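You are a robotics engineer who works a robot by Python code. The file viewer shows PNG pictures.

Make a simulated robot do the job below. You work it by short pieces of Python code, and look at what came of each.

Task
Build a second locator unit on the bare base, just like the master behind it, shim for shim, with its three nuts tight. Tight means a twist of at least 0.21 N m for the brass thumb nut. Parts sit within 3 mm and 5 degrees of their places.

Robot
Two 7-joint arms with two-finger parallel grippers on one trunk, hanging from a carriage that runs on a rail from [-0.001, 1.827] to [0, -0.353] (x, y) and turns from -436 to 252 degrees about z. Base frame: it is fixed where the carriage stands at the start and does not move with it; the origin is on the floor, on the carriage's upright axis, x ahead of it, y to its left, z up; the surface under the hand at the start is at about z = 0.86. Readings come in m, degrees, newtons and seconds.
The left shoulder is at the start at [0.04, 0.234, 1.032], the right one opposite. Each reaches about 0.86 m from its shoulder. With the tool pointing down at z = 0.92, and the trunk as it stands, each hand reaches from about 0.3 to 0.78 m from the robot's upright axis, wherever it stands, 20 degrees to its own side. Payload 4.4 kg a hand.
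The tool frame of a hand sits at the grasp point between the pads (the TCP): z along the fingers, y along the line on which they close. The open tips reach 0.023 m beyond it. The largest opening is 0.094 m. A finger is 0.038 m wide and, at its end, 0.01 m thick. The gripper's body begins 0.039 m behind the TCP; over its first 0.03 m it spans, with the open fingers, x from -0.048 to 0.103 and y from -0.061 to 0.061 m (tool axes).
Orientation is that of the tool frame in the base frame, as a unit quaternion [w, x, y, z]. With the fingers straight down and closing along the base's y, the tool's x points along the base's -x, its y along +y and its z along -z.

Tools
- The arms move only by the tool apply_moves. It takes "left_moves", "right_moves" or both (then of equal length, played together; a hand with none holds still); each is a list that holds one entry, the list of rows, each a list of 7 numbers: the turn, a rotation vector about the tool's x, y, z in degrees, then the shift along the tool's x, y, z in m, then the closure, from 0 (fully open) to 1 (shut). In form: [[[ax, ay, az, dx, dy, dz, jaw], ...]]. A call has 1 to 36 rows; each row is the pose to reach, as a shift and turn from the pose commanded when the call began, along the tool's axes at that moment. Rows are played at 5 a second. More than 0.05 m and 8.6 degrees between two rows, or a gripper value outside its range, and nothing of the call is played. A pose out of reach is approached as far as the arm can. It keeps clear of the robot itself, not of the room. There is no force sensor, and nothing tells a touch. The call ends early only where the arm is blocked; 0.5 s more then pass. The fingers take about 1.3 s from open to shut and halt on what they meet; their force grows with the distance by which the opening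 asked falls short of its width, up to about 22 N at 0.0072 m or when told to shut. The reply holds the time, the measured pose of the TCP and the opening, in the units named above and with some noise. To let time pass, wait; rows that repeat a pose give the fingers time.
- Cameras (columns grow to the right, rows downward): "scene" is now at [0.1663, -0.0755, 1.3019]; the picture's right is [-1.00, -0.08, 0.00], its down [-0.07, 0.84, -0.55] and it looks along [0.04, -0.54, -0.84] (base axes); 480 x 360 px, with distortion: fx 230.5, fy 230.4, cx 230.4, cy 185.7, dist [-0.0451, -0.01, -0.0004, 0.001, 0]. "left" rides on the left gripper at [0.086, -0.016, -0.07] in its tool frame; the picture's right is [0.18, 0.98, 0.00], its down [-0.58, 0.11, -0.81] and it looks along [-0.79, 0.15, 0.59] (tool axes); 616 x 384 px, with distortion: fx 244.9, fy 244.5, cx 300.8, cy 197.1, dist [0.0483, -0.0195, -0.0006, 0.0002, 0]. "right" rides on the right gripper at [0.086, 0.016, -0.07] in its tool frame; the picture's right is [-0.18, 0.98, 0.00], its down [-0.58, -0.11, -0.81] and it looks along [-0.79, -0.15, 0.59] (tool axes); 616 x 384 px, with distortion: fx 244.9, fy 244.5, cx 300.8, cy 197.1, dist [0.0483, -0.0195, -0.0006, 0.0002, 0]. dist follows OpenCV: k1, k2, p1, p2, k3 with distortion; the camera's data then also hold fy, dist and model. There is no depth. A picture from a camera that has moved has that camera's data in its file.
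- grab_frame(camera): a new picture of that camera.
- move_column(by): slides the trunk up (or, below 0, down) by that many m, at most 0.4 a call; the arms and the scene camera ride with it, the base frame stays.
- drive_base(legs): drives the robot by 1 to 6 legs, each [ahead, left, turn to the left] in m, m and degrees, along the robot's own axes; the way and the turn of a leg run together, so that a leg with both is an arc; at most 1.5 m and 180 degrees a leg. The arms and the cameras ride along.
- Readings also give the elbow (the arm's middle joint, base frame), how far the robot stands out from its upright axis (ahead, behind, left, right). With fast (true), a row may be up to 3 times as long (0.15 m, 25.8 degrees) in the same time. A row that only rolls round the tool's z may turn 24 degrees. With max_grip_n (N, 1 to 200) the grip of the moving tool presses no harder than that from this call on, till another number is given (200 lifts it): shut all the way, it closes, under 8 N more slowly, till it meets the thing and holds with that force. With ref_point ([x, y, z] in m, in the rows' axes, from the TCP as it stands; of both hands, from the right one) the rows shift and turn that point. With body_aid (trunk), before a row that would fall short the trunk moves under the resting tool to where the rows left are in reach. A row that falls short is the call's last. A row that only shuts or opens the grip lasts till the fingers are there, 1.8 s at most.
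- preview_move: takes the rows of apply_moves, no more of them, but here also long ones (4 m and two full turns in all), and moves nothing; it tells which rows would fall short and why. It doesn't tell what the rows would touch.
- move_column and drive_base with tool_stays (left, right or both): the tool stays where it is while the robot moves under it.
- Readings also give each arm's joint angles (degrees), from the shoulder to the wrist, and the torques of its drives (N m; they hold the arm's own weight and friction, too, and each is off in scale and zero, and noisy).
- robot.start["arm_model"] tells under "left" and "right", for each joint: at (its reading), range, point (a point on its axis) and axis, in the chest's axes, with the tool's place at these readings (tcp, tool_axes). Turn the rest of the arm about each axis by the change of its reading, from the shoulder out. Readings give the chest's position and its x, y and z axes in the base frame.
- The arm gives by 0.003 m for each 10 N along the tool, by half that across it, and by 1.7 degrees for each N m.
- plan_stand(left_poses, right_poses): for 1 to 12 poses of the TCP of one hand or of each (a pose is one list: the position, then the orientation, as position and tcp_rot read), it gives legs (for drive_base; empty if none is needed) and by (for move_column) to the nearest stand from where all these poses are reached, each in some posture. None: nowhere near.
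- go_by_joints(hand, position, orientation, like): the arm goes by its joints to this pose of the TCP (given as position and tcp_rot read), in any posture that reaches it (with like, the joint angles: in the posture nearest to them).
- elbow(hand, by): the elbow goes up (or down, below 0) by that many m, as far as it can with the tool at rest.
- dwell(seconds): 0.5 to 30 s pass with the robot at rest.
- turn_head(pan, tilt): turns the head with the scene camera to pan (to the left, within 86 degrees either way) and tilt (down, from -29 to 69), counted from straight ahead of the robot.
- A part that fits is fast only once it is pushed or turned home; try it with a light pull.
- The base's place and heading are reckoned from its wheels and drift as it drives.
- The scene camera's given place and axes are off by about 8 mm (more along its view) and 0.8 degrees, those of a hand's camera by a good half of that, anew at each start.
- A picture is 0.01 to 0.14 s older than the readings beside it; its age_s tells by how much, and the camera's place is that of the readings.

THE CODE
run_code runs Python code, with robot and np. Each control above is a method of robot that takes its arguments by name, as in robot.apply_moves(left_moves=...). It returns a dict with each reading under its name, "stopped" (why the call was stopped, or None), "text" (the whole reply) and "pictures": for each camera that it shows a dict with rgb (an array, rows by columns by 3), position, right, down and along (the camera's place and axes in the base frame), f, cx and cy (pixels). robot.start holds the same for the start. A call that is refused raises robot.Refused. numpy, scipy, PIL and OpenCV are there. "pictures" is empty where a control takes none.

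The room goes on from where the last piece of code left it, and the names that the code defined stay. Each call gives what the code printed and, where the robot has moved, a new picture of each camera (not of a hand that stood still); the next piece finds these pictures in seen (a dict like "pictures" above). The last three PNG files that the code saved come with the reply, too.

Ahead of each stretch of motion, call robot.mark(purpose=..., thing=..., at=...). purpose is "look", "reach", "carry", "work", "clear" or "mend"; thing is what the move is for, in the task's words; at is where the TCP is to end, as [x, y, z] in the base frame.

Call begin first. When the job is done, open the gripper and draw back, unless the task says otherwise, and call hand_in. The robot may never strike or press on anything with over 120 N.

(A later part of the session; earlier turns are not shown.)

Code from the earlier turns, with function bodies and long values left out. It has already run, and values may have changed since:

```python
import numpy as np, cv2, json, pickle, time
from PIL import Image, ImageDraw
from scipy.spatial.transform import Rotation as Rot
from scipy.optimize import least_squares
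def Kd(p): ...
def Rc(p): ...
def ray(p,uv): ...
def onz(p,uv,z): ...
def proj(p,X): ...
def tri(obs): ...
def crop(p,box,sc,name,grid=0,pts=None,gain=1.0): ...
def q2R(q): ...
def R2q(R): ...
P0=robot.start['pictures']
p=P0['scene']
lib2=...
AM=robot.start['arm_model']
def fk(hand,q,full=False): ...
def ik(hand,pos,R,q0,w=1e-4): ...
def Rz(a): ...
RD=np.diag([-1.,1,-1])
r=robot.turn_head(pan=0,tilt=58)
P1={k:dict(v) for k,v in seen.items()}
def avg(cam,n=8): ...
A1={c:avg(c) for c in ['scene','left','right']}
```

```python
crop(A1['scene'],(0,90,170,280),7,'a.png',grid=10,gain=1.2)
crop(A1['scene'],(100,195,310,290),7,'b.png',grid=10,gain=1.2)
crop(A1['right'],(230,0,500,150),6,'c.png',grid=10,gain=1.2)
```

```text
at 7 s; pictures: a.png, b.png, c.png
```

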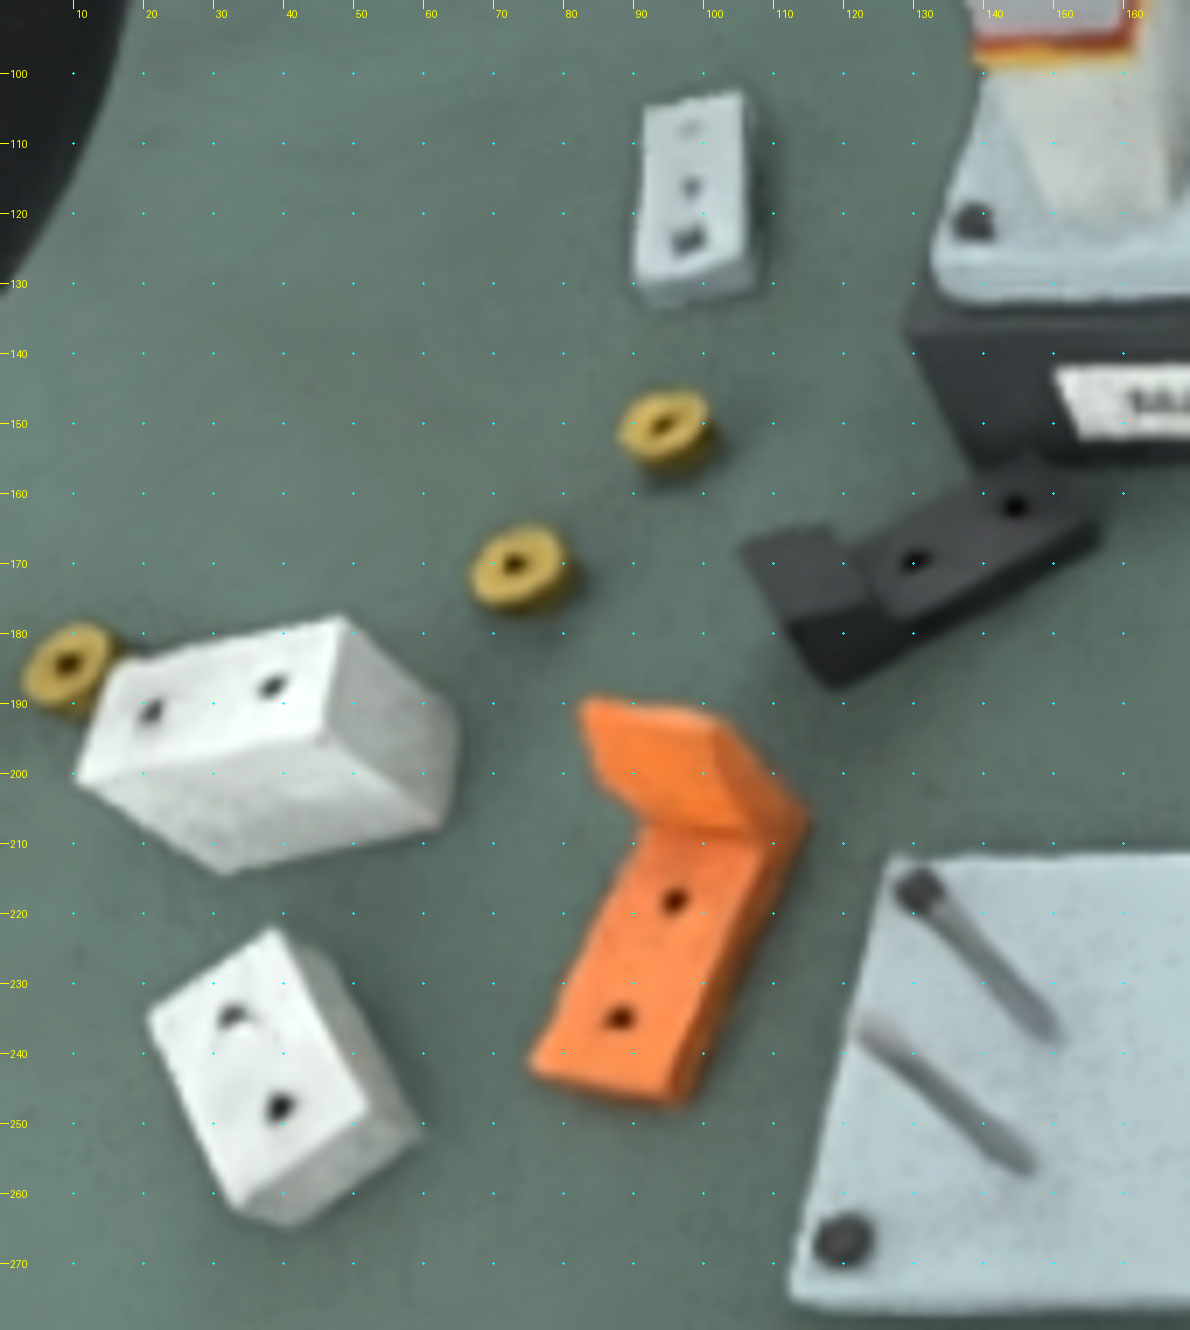

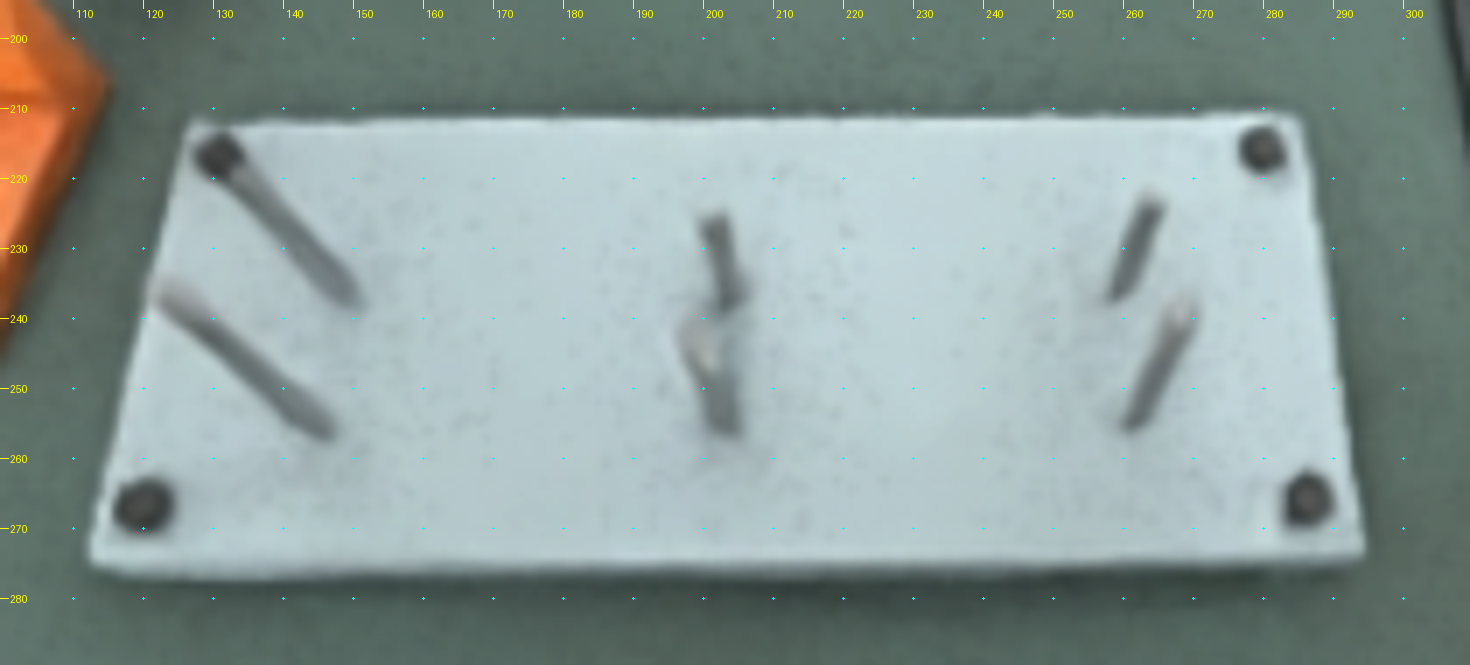

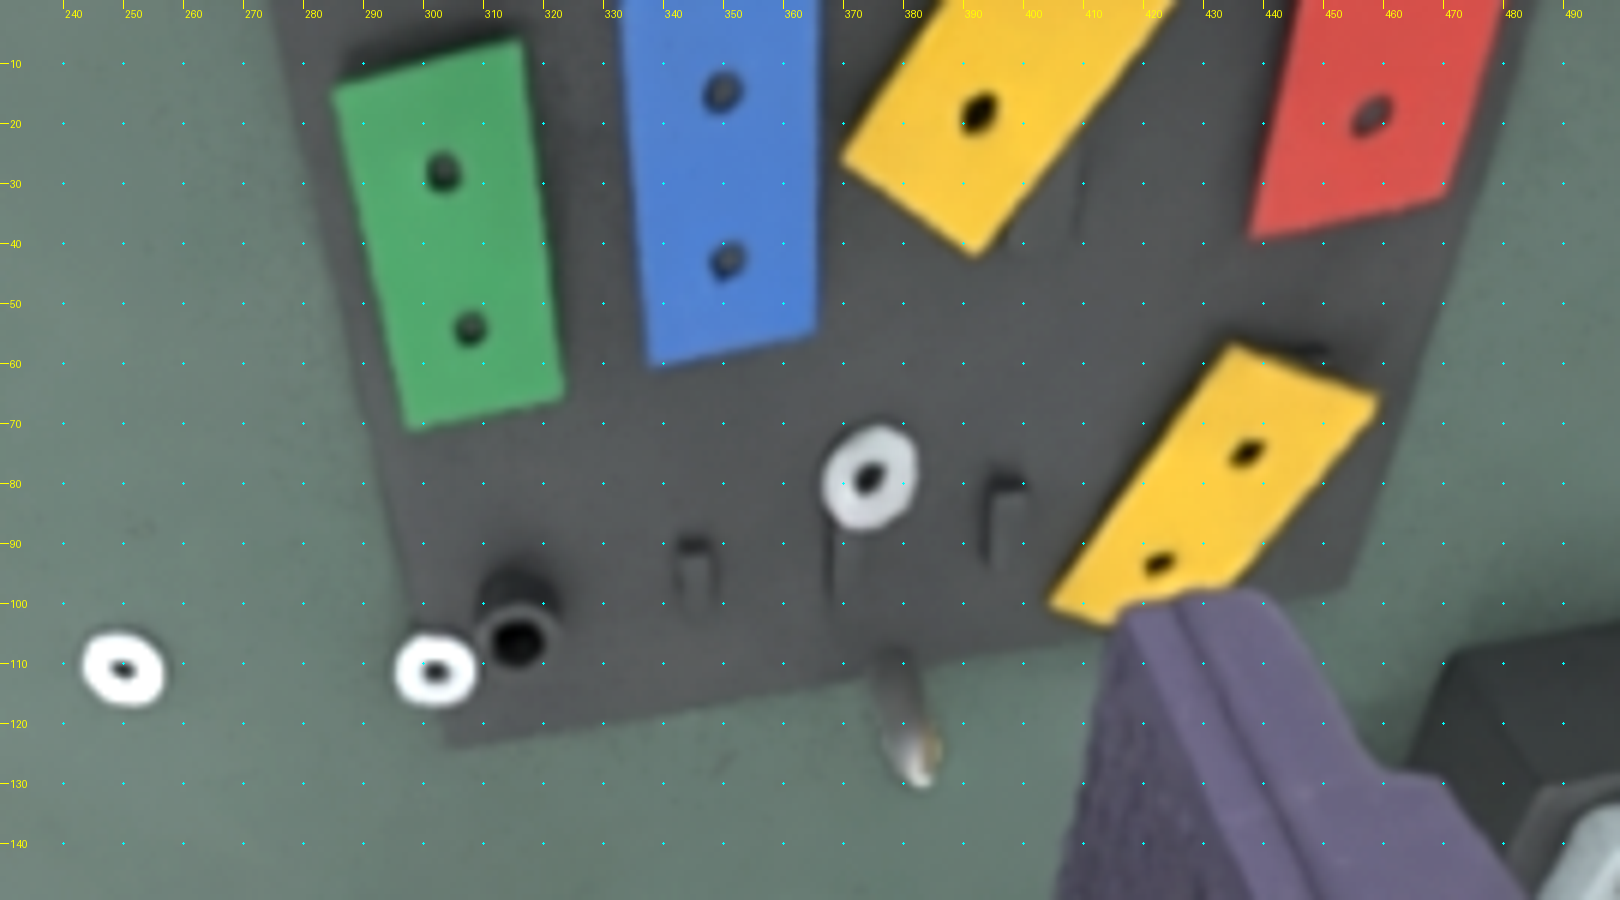

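```python
S0,S1,L1,R1,R0=P0['scene'],A1['scene'],A1['left'],A1['right'],P0['right']
f3=lambda u,v:(u/3-1/3,v/3-1/3)
T=dict(
 mboltFL=[(S0,f3(710,355)),(S1,(138.5,121)),(L1,(449,110))],
 mboltFR=[(S1,(274.5,119.7)),(L1,(275.2,84))],
 mboltBR=[(S1,(269.5,91.5)),(L1,(271.2,133.2))],
 mnut3=[(S1,(258,79)),(L1,(299.8,133))],
 mnut2=[(S1,(204,86)),(L1,(367.5,137))],
 mnut1=[(S0,f3(781,213)),(S1,(146,71.5))],
 mpin=[(S0,f3(783,130)),(S1,(149.5,41.5))],
 orangetipL=[(S1,(246.5,46.5)),(L1,(305,181))],
 holder_big=[(S0,f3(545,355)),(S1,(98,123.7)),(L1,(478.5,130)),(R0,(191,14))],
 holder_far=[(S1,(98,108)),(L1,(465.5,153)),(R0,(158,38))],
 nut3=[(S0,f3(299,506)),(S1,(9.3,184.3)),(R0,(334.5,94.5))],
 nut2=[(S0,f3(490,480)),(S1,(73,170))],
 black1=[(S0,f3(701,474)),(S1,(144.5,161.8)),(L1,(454.5,56.3))],
 black2=[(S0,f3(660,493)),(S1,(130.3,169.5)),(L1,(479.3,45.5))],
 blkB1=[(S0,f3(419,521)),(S1,(38.5,187.6)),(R0,(357.5,20.5))],
 blkB2=[(S0,f3(364,527)),(S1,(21.3,191)),(R0,(363.5,48.5))],
 blkA1=[(S0,f3(177,530)),(R0,(361,128.5))],
 blkA2=[(S0,f3(152,507)),(R0,(352,141.5))],
 blkC1=[(S0,f3(395,657)),(S1,(32.7,234.5))],
 blkC2=[(S0,f3(419,699)),(S1,(39.5,247.7))],
 boltFL=[(S0,f3(670,773)),(S1,(120,266.7))],
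 boltBL=[(S0,f3(685,630)),(S1,(130.7,216.5))],
 w1=[(S1,(372.5,189)),(R1,(374.3,79))],
 w2=[(S1,(461,182)),(R1,(250,111))],
 g1=[(S1,(432,214.5)),(R1,(307.8,54.2))],
 b1=[(S1,(402.3,216.2)),(R1,(350.8,43))],
 pin=[(S1,(368,150)),(R1,(383,129.5))],
)
for k,o in T.items():
    X,e=tri(o); print(k,X,[list(x) for x in e])
```

```text
mboltFL [ 0.1857 -0.469   0.9689] [[np.float64(0.12), np.float64(-1.34)], [np.float64(-2.18), np.float64(-0.4)], [np.float64(-2.48), np.float64(-2.43)]]
mboltFR [-0.0979 -0.4703  0.9679] [[np.float64(-2.44), np.float64(-1.38)], [np.float64(-3.18), np.float64(-2.78)]]
mboltBR [-0.0973 -0.5598  0.9719] [[np.float64(-2.03), np.float64(-1.34)], [np.float64(-2.46), np.float64(-2.1)]]
mnut3 [-0.0571 -0.4868  1.0515] [[np.float64(-2.41), np.float64(-1.84)], [np.float64(-2.94), np.float64(-2.8)]]
mnut2 [ 0.0429 -0.4868  1.0396] [[np.float64(-2.49), np.float64(-2.35)], [np.float64(-2.75), np.float64(-3.14)]]
mnut1 [ 0.1447 -0.5013  1.0571] [[np.float64(0.01), np.float64(-0.31)], [np.float64(0.06), np.float64(0.31)]]
mpin [ 0.1458 -0.5726  1.0763] [[np.float64(0.03), np.float64(-0.65)], [np.float64(0.12), np.float64(0.67)]]
orangetipL [-0.0381 -0.5543  1.078 ] [[np.float64(-2.46), np.float64(-2.54)], [np.float64(-2.8), np.float64(-3.08)]]
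holder_big [ 0.3399 -0.5481  0.8905] [[np.float64(-1.33), np.float64(-0.83)], [np.float64(-3.76), np.float64(0.38)], [np.float64(-2.08), np.float64(-1.93)], [np.float64(-5.92), np.float64(-6.14)]]
holder_far [ 0.3605 -0.612   0.8902] [[np.float64(-3.87), np.float64(0.0)], [np.float64(-1.43), np.float64(-1.94)], [np.float64(-5.98), np.float64(-3.22)]]
nut3 [ 0.4926 -0.3658  0.8895] [[np.float64(-0.52), np.float64(-0.18)], [np.float64(-2.22), np.float64(0.58)], [np.float64(-1.82), np.float64(-2.6)]]
nut2 [ 0.355  -0.4108  0.8783] [[np.float64(-0.01), np.float64(-0.09)], [np.float64(0.02), np.float64(0.09)]]
black1 [ 0.1875 -0.4191  0.895 ] [[np.float64(0.15), np.float64(-0.99)], [np.float64(-2.31), np.float64(-0.44)], [np.float64(-2.56), np.float64(-2.44)]]
black2 [ 0.2168 -0.3996  0.893 ] [[np.float64(0.28), np.float64(-0.95)], [np.float64(-2.53), np.float64(-0.33)], [np.float64(-2.76), np.float64(-2.25)]]
blkB1 [ 0.3757 -0.3325  0.9274] [[np.float64(-1.49), np.float64(0.05)], [np.float64(-2.08), np.float64(0.44)], [np.float64(-2.56), np.float64(-5.23)]]
blkB2 [ 0.41   -0.3244  0.9282] [[np.float64(-0.79), np.float64(-0.05)], [np.float64(-2.33), np.float64(0.55)], [np.float64(-2.21), np.float64(-3.69)]]
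blkA1 [ 0.557  -0.321   0.9139] [[np.float64(-1.1), np.float64(-0.28)], [np.float64(-0.28), np.float64(-1.12)]]
blkA2 [ 0.5843 -0.3378  0.916 ] [[np.float64(-0.77), np.float64(-0.22)], [np.float64(-0.19), np.float64(-0.75)]]
blkC1 [ 0.3773 -0.2501  0.8886] [[np.float64(0.0), np.float64(-0.15)], [np.float64(0.01), np.float64(0.16)]]
blkC2 [ 0.354  -0.2243  0.8863] [[np.float64(0.01), np.float64(-0.44)], [np.float64(0.01), np.float64(0.45)]]
boltFL [ 0.1893 -0.1915  0.8855] [[np.float64(-0.01), np.float64(-0.3)], [np.float64(0.01), np.float64(0.31)]]
boltBL [ 0.1887 -0.2875  0.8871] [[np.float64(-0.01), np.float64(-0.37)], [np.float64(0.04), np.float64(0.38)]]
w1 [-0.3074 -0.3396  0.8925] [[np.float64(-0.0), np.float64(-0.13)], [np.float64(-0.01), np.float64(-0.18)]]
w2 [-0.5285 -0.3548  0.8911] [[np.float64(-0.0), np.float64(-0.31)], [np.float64(-0.09), np.float64(-0.4)]]
g1 [-0.4063 -0.2753  0.9003] [[np.float64(-0.09), np.float64(-0.79)], [np.float64(-0.18), np.float64(-1.23)]]
b1 [-0.3436 -0.2747  0.8977] [[np.float64(-0.07), np.float64(-0.68)], [np.float64(-0.07), np.float64(-1.1)]]
pin [-0.2976 -0.4077  0.9379] [[np.float64(0.01), np.float64(-0.13)], [np.float64(-0.01), np.float64(-0.17)]]
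at 7 s; pictures: none, as the robot has not moved
```

```python
for c in ['left','right','scene']:
    fs=[robot.grab_frame(camera=c)['pictures'][c] for i in range(8)]
    print(c,np.std([f['position'] for f in fs],0)*1000,np.degrees(np.std([f['along'] for f in fs],0)),np.mean([f['position'] for f in fs],0))
    print(np.std([f['rgb'].astype(float) for f in fs],0).mean())
for c in ['left','right']:
  for rr in [robot.start,r]:
    R=q2R(rr[c+'_tcp_rot']);t=np.array(rr[c+'_position']);pc=rr['pictures'].get(c)
    if pc is None: continue
    print(c,R.T@(pc['position']-t),(R.T@Rc(pc)).T.ravel())
print(r['pictures'].keys())
print(open('pics/001_left.json').read())
```

```text
left [0. 0. 0.] [0. 0. 0.] [-0.088  -0.2704  1.3264]
3.187096770587563
right [0. 0. 0.] [0. 0. 0.] [-0.3817 -0.1072  1.2876]
3.832301742798181
scene [0. 0. 0.] [0. 0. 0.] [-0.0042 -0.0989  1.3004]
0.836217653753555
left [ 0.085  -0.0152 -0.0689] [ 0.1835  0.983  -0.0017 -0.5838  0.1075 -0.8048 -0.7909  0.1487  0.5936]
right [ 0.0865  0.0183 -0.0685] [-0.1839  0.9829  0.003  -0.5805 -0.1062 -0.8073 -0.7932 -0.1502  0.5901]
dict_keys([])
{"position": [0.4078, -0.0801, 1.326], "right": [-0.1854, 0.9827, 0.0013], "down": [0.5819, 0.1087, 0.8059], "along": [0.7918, 0.1503, -0.592], "f": 244.9, "cx": 300.8, "cy": 197.1, "fy": 244.5, "dist": [0.0483, -0.0195, -0.0006, 0.0002, 0], "model": "radial", "age_s": 0.025}
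at 7 s; pictures: none, as the robot has not moved
```

```python
lib3=r'''
R00=Rz(-90)@RD
def Rt(yaw=0,tilt=0,roll=0):
    return Rz(yaw)@R00@Rot.from_euler('y',-tilt,degrees=True).as_matrix()@Rot.from_euler('x',roll,degrees=True).as_matrix()
def ytr(R):
    e=Rot.from_matrix(R00.T@R).as_euler('ZYX',degrees=True); return np.array([-e[0],-e[1],e[2]])
def jawof(w): return float(np.clip(1-w/0.094,0,1))
def plan(hand,wps,sm=1.6,start=None):
    """wps: dicts p,R,w(opening) or j, v (m/row), a (deg/row), hold(rows). Returns list of (p,R,j)."""
    c=start or CMD[hand]; p,R,j=c['p'].copy(),c['R'].copy(),c['j']
    dt=0.05; Ps=[p];Qs=[Rot.from_matrix(R).as_quat()];Js=[j]
    for w in wps:
        p2=np.array(w.get('p',p),float);R2=w.get('R',R);j2=w['j'] if 'j' in w else (jawof(w['w']) if 'w' in w else j)
        rv=Rot.from_matrix(R.T@R2).as_rotvec()
        if 'rv' in w: rv=np.radians(w['rv']); R2=R@Rot.from_rotvec(rv).as_matrix()
        T=max(np.linalg.norm(p2-p)/w.get('v',0.04),np.degrees(np.linalg.norm(rv))/w.get('a',7.8),w.get('T',0),dt)
        n=int(np.ceil(T/dt))
        for k in range(1,n+1):
            s=k/n; Ps.append(p+(p2-p)*s); q=(Rot.from_matrix(R)*Rot.from_rotvec(rv*s)).as_quat()
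            if q@Qs[-1]<0:q=-q
            Qs.append(q); Js.append(j+(j2-j)*s)
        p,R,j=p2,R2,j2
    A=np.c_[np.array(Ps),np.array(Qs),np.array(Js)]
    m=max(1,int(sm/dt)); A=np.r_[np.repeat(A[:1],m,0),A,np.repeat(A[-1:],m,0)]
    ker=np.ones(m+1)/(m+1); B=np.stack([np.convolve(A[:,i],ker,'valid') for i in range(8)],1)
    N=max(1,int(np.ceil((len(B)-1)*dt-1e-6))); out=[]
    for k in range(1,N+1):
        x=k/N*(len(B)-1); i=min(int(x),len(B)-2); b=B[i]+(B[i+1]-B[i])*(x-i)
        out.append((b[:3],Rot.from_quat(b[3:7]).as_matrix(),float(np.clip(b[7],0,1))))
    return out
def torows(hand,seq):
    c=CMD[hand]
    return [[float(x) for x in np.r_[np.degrees(Rot.from_matrix(c['R'].T@R).as_rotvec()),c['R'].T@(p-c['p']),j]] for p,R,j in seq]
def meas(r,hand): return np.array(r[hand+'_position']),q2R(r[hand+'_tcp_rot'])
def report(r,hand):
    p,R=meas(r,hand);c=CMD[hand]
    print(hand,'t',r['time'],'stop',r['stopped'],'p',p,'err mm',np.round((p-c['p'])*1000,1),'ytr',np.round(ytr(R),2),'rerr',np.round(np.degrees(Rot.from_matrix(c['R'].T@R).as_rotvec()),2),'w',r[hand+'_gripper_width'])
    print('  q',r[hand+'_joint angles'],'tau',r[hand+'_joint torques'],'chest',r['chest position'])
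def play(seqs,**kw):
    global LAST
    n=max(len(s) for s in seqs.values()); assert n<=36,n
    seqs={h:s+[s[-1]]*(n-len(s)) for h,s in seqs.items()}
    r=robot.apply_moves(**{h+'_moves':[torows(h,s)] for h,s in seqs.items()},**kw)
    for h,s in seqs.items(): CMD[h]=dict(p=s[-1][0].copy(),R=s[-1][1].copy(),j=s[-1][2])
    LAST=r; LOG.append({k:v for k,v in r.items() if k!='pictures'})
    for h in seqs: report(r,h)
    ex=[l for l in r['text'].split('\n') if not l.startswith(('time','left_','right_','trunk tr','robot x','stands','chest','head'))]
    if ex: print('NOTE',ex)
    return r
def go(hand,wps,sm=1.6,**kw): return play({hand:plan(hand,wps,sm)},**kw)
def prev(hand,wps,sm=1.6):
    s=plan(hand,wps,sm); print(len(s),'rows',robot.preview_move(**{hand+'_moves':[torows(hand,s)]})['text'])
def snap(name,cam,n=8):
    p=avg(cam,n); p['cam']=cam; p['r']={k:v for k,v in LAST.items() if k!='pictures'}
    if cam in CMD: p['cmd']=dict(CMD[cam])
    IM[name]=p; pickle.dump(IM,open('IM.pkl','wb')); return p
'''
open('lib3.py','w').write(lib3); exec(lib3)
LOG=[];IM={}
for n_,p_,c_ in [('S0',S0,'scene'),('S1',S1,'scene'),('L1',L1,'left'),('R1',R1,'right'),('R0',R0,'right'),('L0',P0['left'],'left')]:
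    p_['cam']=c_; IM[n_]=p_
print([ (P1[c]['position']-A1[c]['position']) for c in P1])
robot.mark(purpose="reach",thing="working height for the locator unit",at=[-0.075,-0.356,1.257])
r=robot.move_column(by=0.12,tool_stays='both'); print(r['text']); LAST=r
CMD={h:dict(p=meas(r,h)[0],R=meas(r,h)[1],j=0.) for h in ['left','right']}
for c in ['scene','left','right']:
    p=snap(c[0].upper()+'2',c); print(c,p['position'],p['along'])
```

```text
[array([0., 0., 0.]), array([ 0., -0.,  0.]), array([-0.,  0.,  0.])]
time: 9.5
left_position: [-0.0743, -0.357, 1.256]
left_tcp_rot: [0.0, 0.713, 0.701, 0.001]
left_gripper_width: 0.0941
left_joint angles: [119.8, 3.4, -89.1, 71.7, 117.8, -101.4, 71.4]
left_joint torques: [20.97, 2.75, 7.01, -4.13, 0.08, -0.07, -0.12]
left_elbow: [0.218, -0.2367, 1.3401]
right_position: [-0.3995, -0.1923, 1.217]
right_tcp_rot: [-0.001, 0.714, 0.7, -0.001]
right_gripper_width: 0.0938
right_joint angles: [165.0, 73.1, -133.9, 120.2, 120.5, -106.3, 43.5]
right_joint torques: [10.11, -14.93, 6.65, -2.84, 0.03, -0.02, -0.08]
right_elbow: [-0.5876, 0.0552, 1.2704]
trunk travel left (down, up): [-0.289, 0.481]
robot x, y, heading: [0.0004, 0.1343, -91.0]
stands out: [0.542, 0.094, 0.301, 0.665]
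chest position: [0.0005, 0.1355, 1.1524]
chest axes: [[-0.0194, -0.9998, 0.0], [0.9998, -0.0194, 0.0], [0.0, 0.0, 1.0]]
head pan, tilt: [0.1, 58.1]
scene [-0.0042 -0.099   1.4204] [-0.0095 -0.5286 -0.8488]
left [-0.0882 -0.2699  1.3248] [ 0.1346 -0.7942 -0.5924]
right [-0.3808 -0.1065  1.2866] [-0.164  -0.7892 -0.5919]
at 9 s; pictures: scene
```

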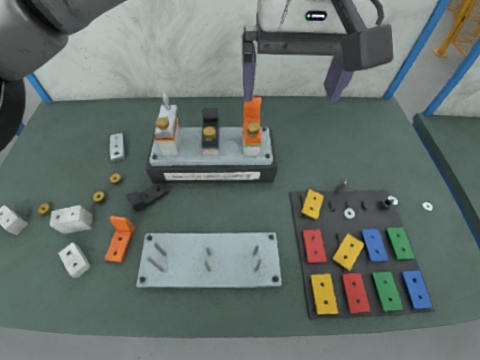

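```python
def nominal(hand):
    s=1 if hand=='left' else -1
    a=np.arctan2(0.016,0.086); cz=0.591; sz=np.sqrt(1-cz*cz)
    right=np.array([s*np.sin(a),np.cos(a),0]); along=np.array([-sz*np.cos(a),s*sz*np.sin(a),cz])
    return np.array([0.086,-s*0.016,-0.07]),np.stack([right,np.cross(along,right),along],1)
def virt(hand,p,R):
    t,M=nominal(hand); v=dict(IM['L1' if hand=='left' else 'R1']); C=R@M
    v.update(position=p+R@t,right=C[:,0],down=C[:,1],along=C[:,2]); return v
print(nominal('left'))
pk=np.array([[x+dx,-0.483,z] for x,z in [(0.145,1.012),(0.043,0.978),(-0.057,0.99)] for dx in (-.018,.018)])
pT=np.array([0.045,-0.44,1.055]);RT=Rt(-8,22)
v=virt('left',pT,RT); print(v['position'],proj(v,pk))
wp=[dict(p=pT+[0,0.02,0.05],R=RT),dict(p=pT,v=0.025)]
prev('left',wp)
```

```text
(array([ 0.086, -0.016, -0.07 ]), array([[ 0.1829, -0.581 , -0.7931],
       [ 0.9831,  0.1081,  0.1475],
       [ 0.    , -0.8067,  0.591 ]]))
[ 0.0439 -0.3328  1.0877] [[425.8194 152.9132]
 [480.6184 156.6533]
 [277.9144  97.2769]
 [329.1778 101.3754]
 [127.3623  99.3639]
 [181.9956 104.3159]]
9 rows every row is in reach
at 9 s; pictures: scene
```

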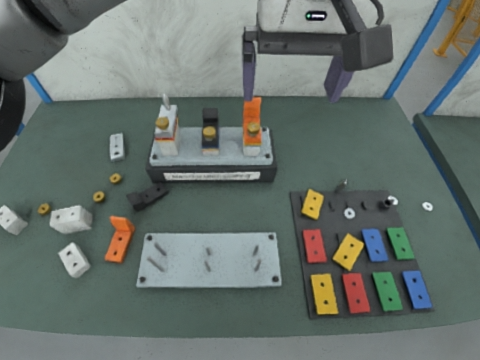

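```python
pT=np.array([0.045,-0.45,1.075]);RT=Rt(-10,32)
v=virt('left',pT,RT); print(v['position'],proj(v,pk))
wp=[dict(p=pT+[0,0.02,0.05],R=RT),dict(p=pT,v=0.025)]
prev('left',wp)
robot.mark(purpose="look",thing="shims of the master",at=pT.tolist())
r=go('left',wp)
p=snap('L3','left',12); snap('S3','scene')
crop(p,(100,0,520,160),4,'a.png',grid=20,gain=1.2)
```

```text
[ 0.0483 -0.3389  1.0888] [[450.0822 101.2993]
 [513.555  105.785 ]
 [284.6961  34.3042]
 [343.2621  38.891 ]
 [120.9489  38.1887]
 [179.1279  43.6866]]
9 rows every row is in reach
left t 11.7 stop None p [ 0.0447 -0.4506  1.0761] err mm [-0.3 -0.6  1.1] ytr [-10.12  31.86  -0.27] rerr [-0.21  0.14  0.1 ] w 0.0941
  q [107.1, 25.7, -102.8, 101.5, 73.7, -69.9, 71.7] tau [21.08, -0.5, 8.55, -2.81, -0.54, 0.24, -0.08] chest [0.0009, 0.1357, 1.1531]
NOTE ["left joints allow a turn about the tool's z of: [240.0, -130.0]"]
at 12 s; pictures: scene, left, a.png
```

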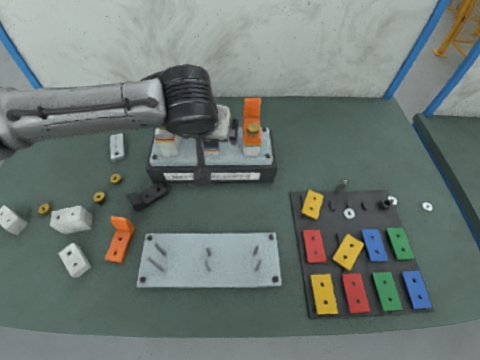

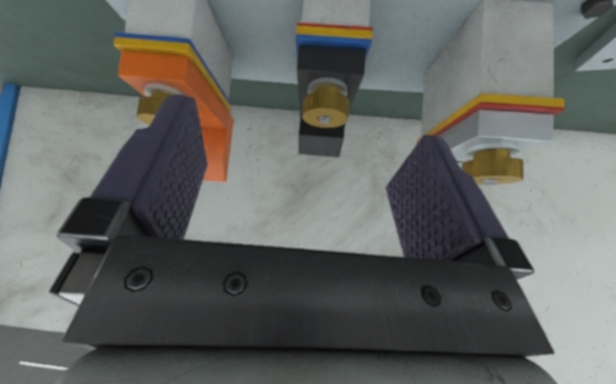

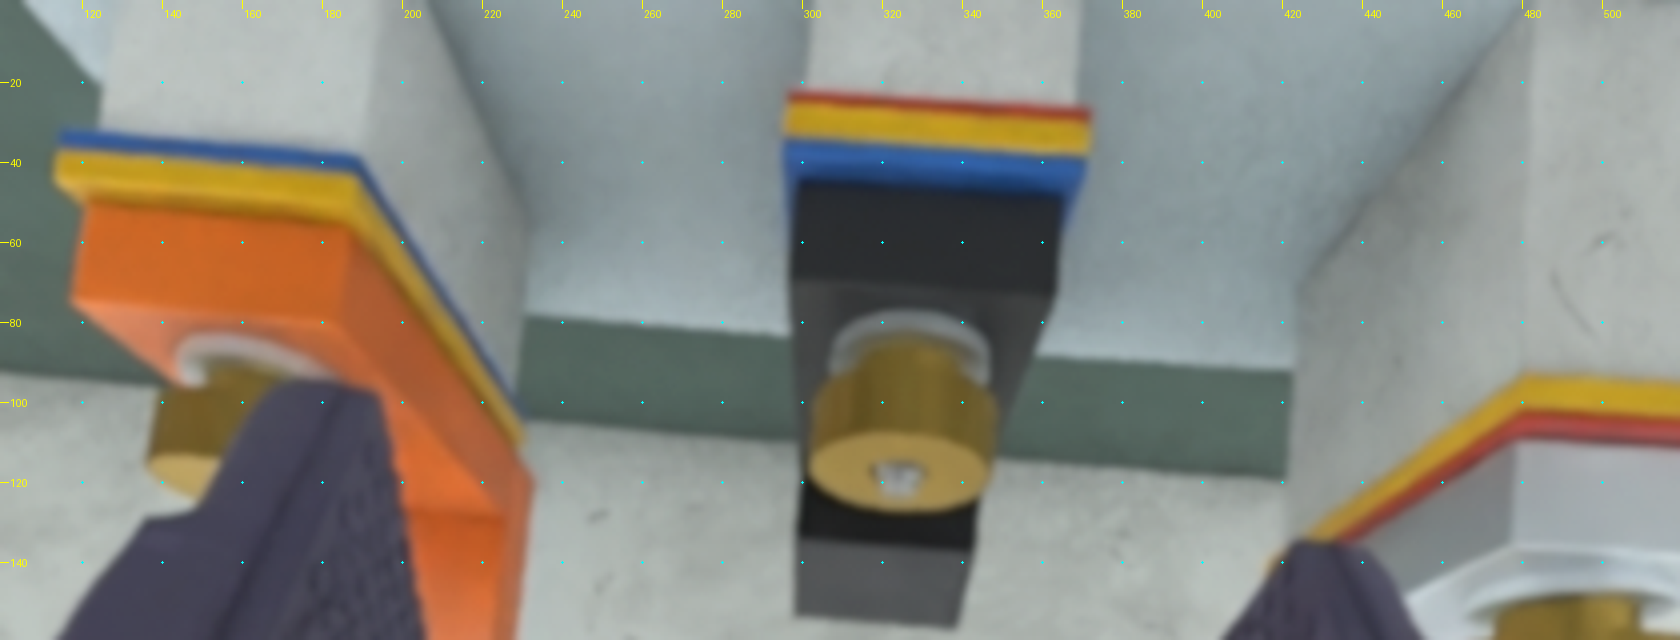

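```python
p=IM['L3']
a=crop(p,(105,15,245,130),6,None,grid=10,gain=1.3);b=crop(p,(280,10,390,165),6,None,grid=10,gain=1.3)
im=Image.new('RGB',(1500,930));im.paste(a,(0,0));im.paste(b,(840,0));im.save('a.png')
crop(p,(410,60,616,200),7,'b.png',grid=10,gain=1.3)
for u,v0,v1 in [(150,28,56),(330,18,50),(520,88,116)]:
    print(u); 
    for v in range(v0,v1): print(v,p['rgb'][v,u-1:u+2].mean(0).round(),end='; ')
    print()
```

```text
150
28 [152. 158. 157.]; 29 [151. 157. 156.]; 30 [149. 154. 153.]; 31 [145. 151. 151.]; 32 [141. 148. 149.]; 33 [133. 142. 147.]; 34 [112. 125. 139.]; 35 [ 80.  99. 127.]; 36 [ 53.  79. 119.]; 37 [ 47.  74. 118.]; 38 [ 60.  80. 114.]; 39 [ 89.  96. 102.]; 40 [122. 112.  82.]; 41 [144. 123.  56.]; 42 [155. 127.  37.]; 43 [159. 128.  28.]; 44 [161. 129.  26.]; 45 [162. 130.  27.]; 46 [166. 133.  33.]; 47 [169. 134.  39.]; 48 [161. 124.  36.]; 49 [149. 109.  29.]; 50 [141.  99.  24.]; 51 [137.  91.  22.]; 52 [134.  81.  18.]; 53 [140.  76.  19.]; 54 [154.  80.  25.]; 55 [164.  84.  30.]; 
330
18 [144. 150. 147.]; 19 [145. 150. 147.]; 20 [145. 149. 147.]; 21 [144. 146. 144.]; 22 [146. 143. 140.]; 23 [147. 131. 129.]; 24 [140. 106. 101.]; 25 [128.  76.  65.]; 26 [126.  66.  41.]; 27 [139.  84.  37.]; 28 [152. 108.  37.]; 29 [158. 122.  34.]; 30 [158. 126.  29.]; 31 [158. 127.  27.]; 32 [157. 127.  27.]; 33 [155. 126.  33.]; 34 [150. 126.  49.]; 35 [134. 120.  73.]; 36 [101. 104.  95.]; 37 [ 67.  87. 112.]; 38 [ 48.  81. 127.]; 39 [ 43.  81. 136.]; 40 [ 41.  79. 135.]; 41 [ 40.  75. 127.]; 42 [ 36.  68. 116.]; 43 [ 33.  62. 106.]; 44 [30. 55. 95.]; 45 [28. 48. 81.]; 46 [26. 41. 66.]; 47 [27. 36. 52.]; 48 [29. 35. 45.]; 49 [32. 36. 42.]; 
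520
88 [145. 150. 147.]; 89 [143. 149. 146.]; 90 [142. 148. 144.]; 91 [141. 146. 143.]; 92 [139. 144. 140.]; 93 [138. 141. 134.]; 94 [138. 135. 119.]; 95 [140. 129.  96.]; 96 [145. 126.  69.]; 97 [152. 127.  49.]; 98 [156. 129.  38.]; 99 [157. 129.  33.]; 100 [157. 128.  33.]; 101 [156. 127.  35.]; 102 [156. 124.  40.]; 103 [151. 113.  43.]; 104 [141.  91.  41.]; 105 [136.  71.  41.]; 106 [139.  64.  50.]; 107 [142.  67.  60.]; 108 [138.  70.  66.]; 109 [127.  68.  66.]; 110 [110.  62.  61.]; 111 [104.  70.  71.]; 112 [121. 101. 103.]; 113 [137. 129. 131.]; 114 [143. 140. 143.]; 115 [142. 143. 145.];
at 12 s; pictures: a.png, b.png
```

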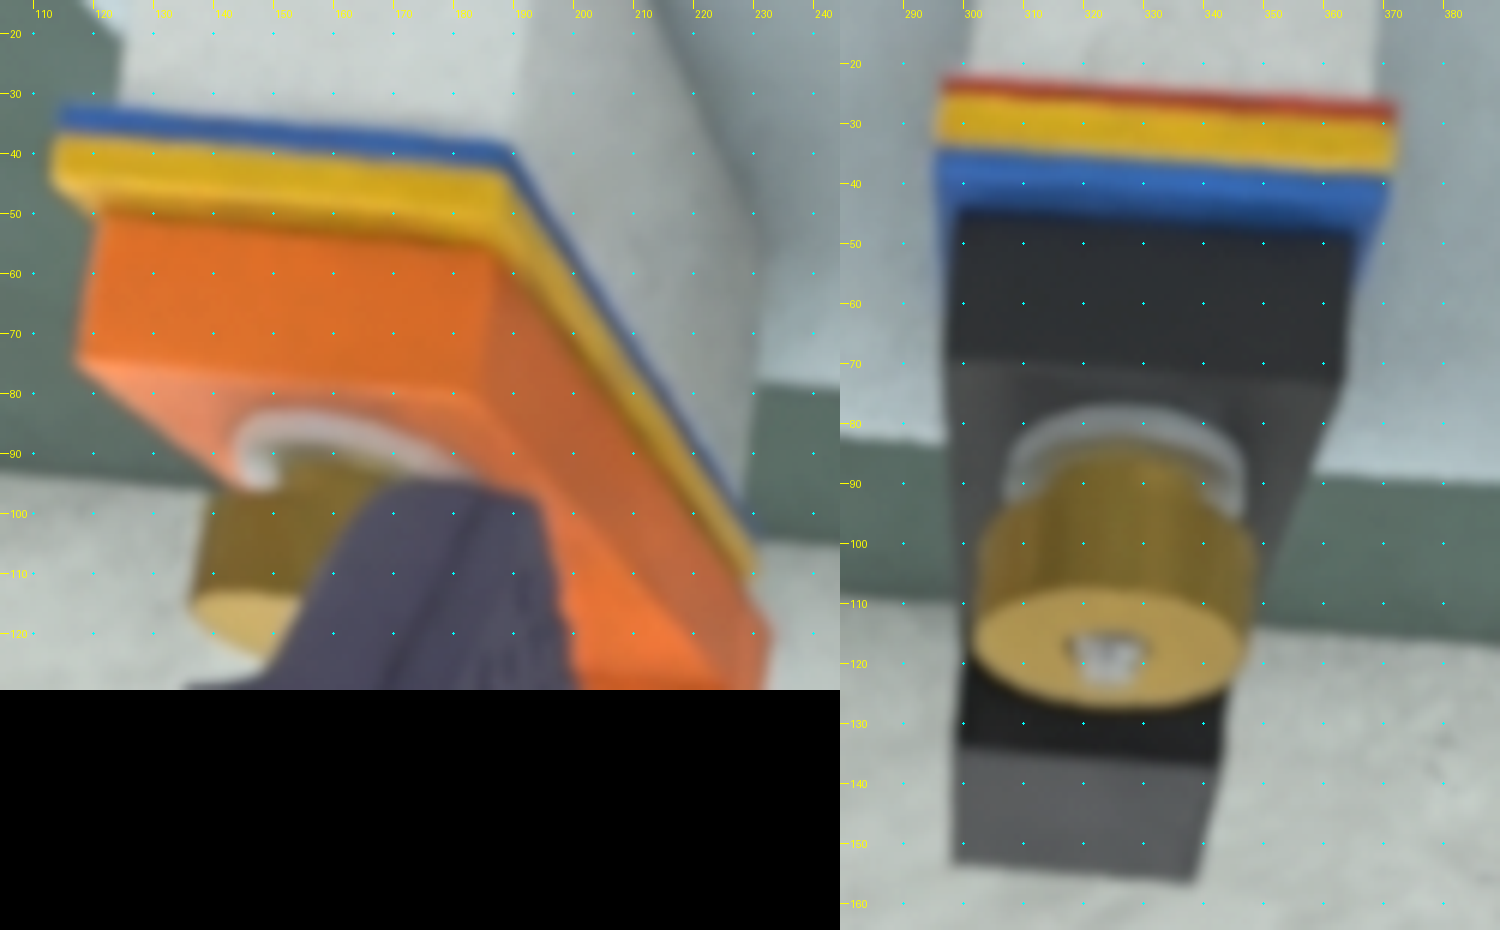

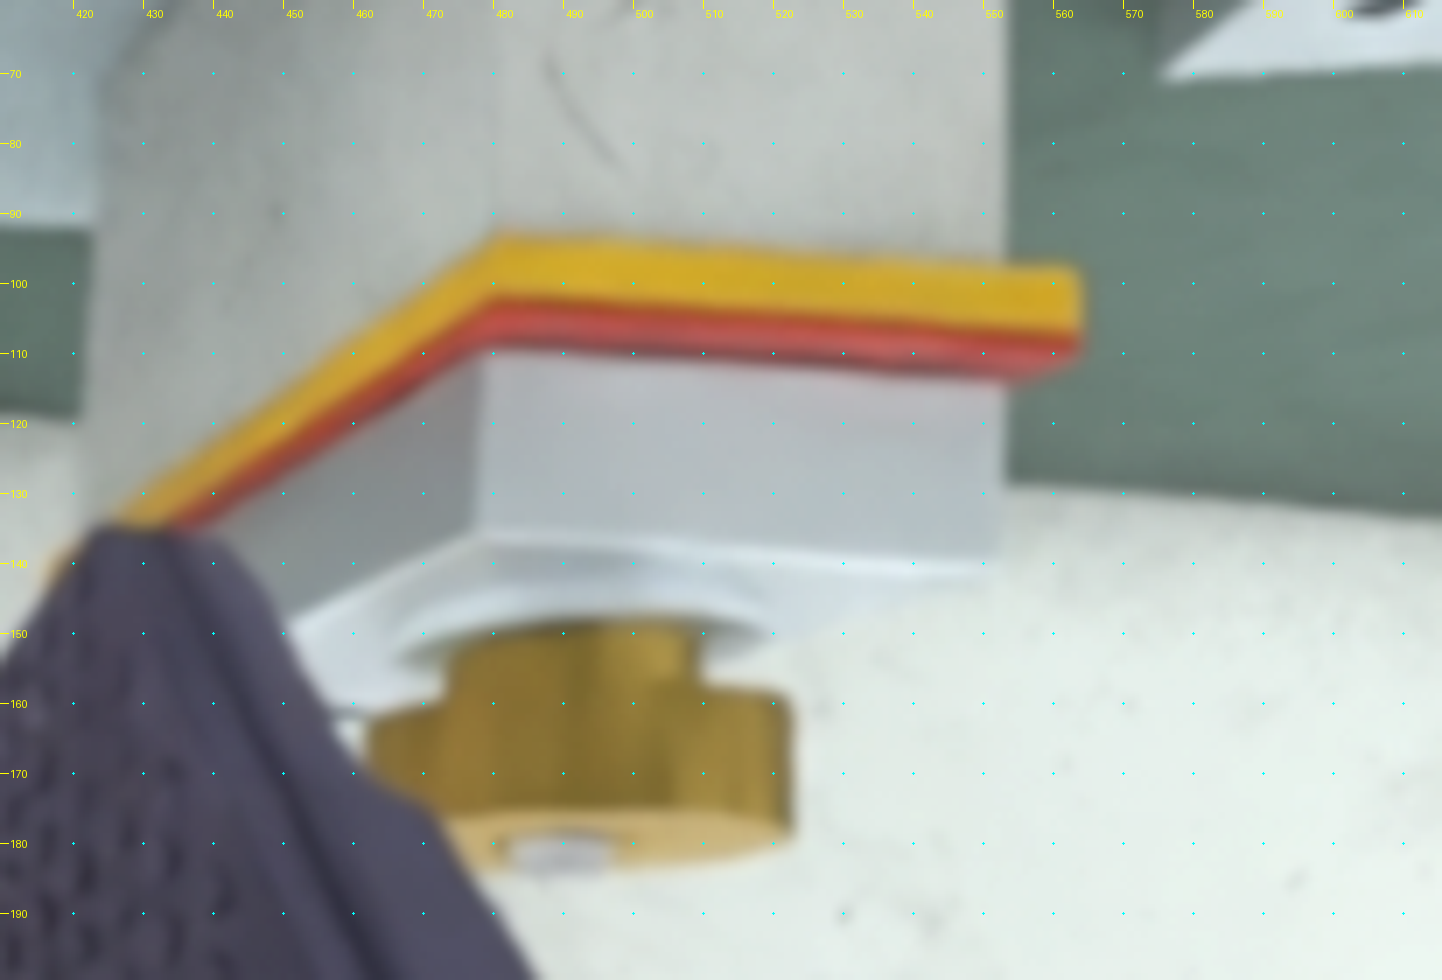

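```python
g=robot.grab_frame(camera='right')['pictures']['right']
for k in ['position','right','down','along']: print(k,g[k],IM['R2'][k],IM['R1'][k],'|',IM['S3'][k],IM['S2'][k])
print(LAST['right_position'],LAST['right_tcp_rot'],LAST['right_joint angles'])
for n in ['L2','L3','R2']:
    p=IM[n];h=p['cam'];t,R=meas(p['r'],h)
    print(n,R.T@(p['position']-t),np.degrees(Rot.from_matrix(nominal(h)[1].T@R.T@Rc(p)).as_rotvec()))
    C=np.array(p['r']['chest axes']).T; pf,Rf=fk(h,p['r'][h+'_joint angles']); print('   fk',C@pf+p['r']['chest position']-t)
# image shift of the still camera
a=cv2.cvtColor(IM['R2']['rgb'],cv2.COLOR_RGB2GRAY)[0:90,230:500].astype(np.float32); b=cv2.cvtColor(avg('right')['rgb'],cv2.COLOR_RGB2GRAY)[0:90,230:500].astype(np.float32)
print(cv2.phaseCorrelate(a,b))
```

```text
position [-0.3812 -0.1072  1.2872] [-0.3808 -0.1065  1.2866] [-0.3817 -0.1072  1.2876] | [-0.0042 -0.0989  1.4216] [-0.0042 -0.099   1.4204]
right [ 0.9791 -0.2034 -0.0007] [ 0.9792 -0.2029 -0.0008] [ 0.9795 -0.2014 -0.0007] | [-0.9998  0.0179  0.    ] [-0.9998  0.0179  0.    ]
down [-0.1194 -0.5778  0.8073] [-0.1195 -0.5797  0.806 ] [-0.1184 -0.5787  0.8069] | [ 0.0152  0.8487 -0.5287] [ 0.0152  0.8487 -0.5287]
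along [-0.1645 -0.7905 -0.5901] [-0.164  -0.7892 -0.5919] [-0.1629 -0.7903 -0.5907] | [-0.0094 -0.5286 -0.8488] [-0.0095 -0.5286 -0.8488]
[-0.4, -0.1932, 1.2177] [-0.001, 0.714, 0.7, -0.001] [164.9, 73.1, -133.9, 120.2, 120.4, -106.2, 43.6]
L2 [ 0.0869 -0.0153 -0.0687] [ 0.0401 -0.0114 -0.0536]
   fk [-0.      0.0008 -0.0001]
L3 [ 0.088  -0.0162 -0.0694] [-0.0371 -0.0729 -0.1304]
   fk [ 0.0007  0.0005 -0.0016]
R2 [ 0.0862  0.0168 -0.0697] [0.0943 0.0408 0.1118]
   fk [ 0.0003 -0.0007 -0.0002]
((-0.0925225697465919, -0.18255302878591095), 0.9906211972334747)
at 12 s; pictures: none, as the robot has not moved
```

```python
yB=-77; RB=Rt(yB); cB=np.array([0.393,-0.329,0.928])
pre=cB+RB[:,0]*0.04+[0,0,0.09]
wp=[dict(p=[0.11,-0.375,1.09],R=Rt(-20,18)),dict(p=pre,R=RB,w=0.07)]
prev('left',wp)
robot.mark(purpose="reach",thing="tall spacer block",at=pre.tolist())
r=go('left',wp)
p=snap('L4','left',12); snap('S4','scene')
crop(p,(0,0,616,260),2.6,'a.png',grid=20,gain=1.1)
```

```text
13 rows every row is in reach
left t 14.9 stop None p [ 0.4313 -0.3212  1.0185] err mm [-0.7 -1.2  0.5] ytr [-76.79   0.13  -0.1 ] rerr [-0.1  -0.13 -0.21] w 0.0701
  q [104.7, 76.3, -103.2, 109.5, 93.6, -89.7, -42.8] tau [13.02, -4.53, 8.43, -1.02, -0.13, -0.05, -0.02] chest [-0.0, 0.1362, 1.157]
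NOTE ["left joints allow a turn about the tool's z of: [120.0, -210.0]"]
at 15 s; pictures: scene, left, a.png
```

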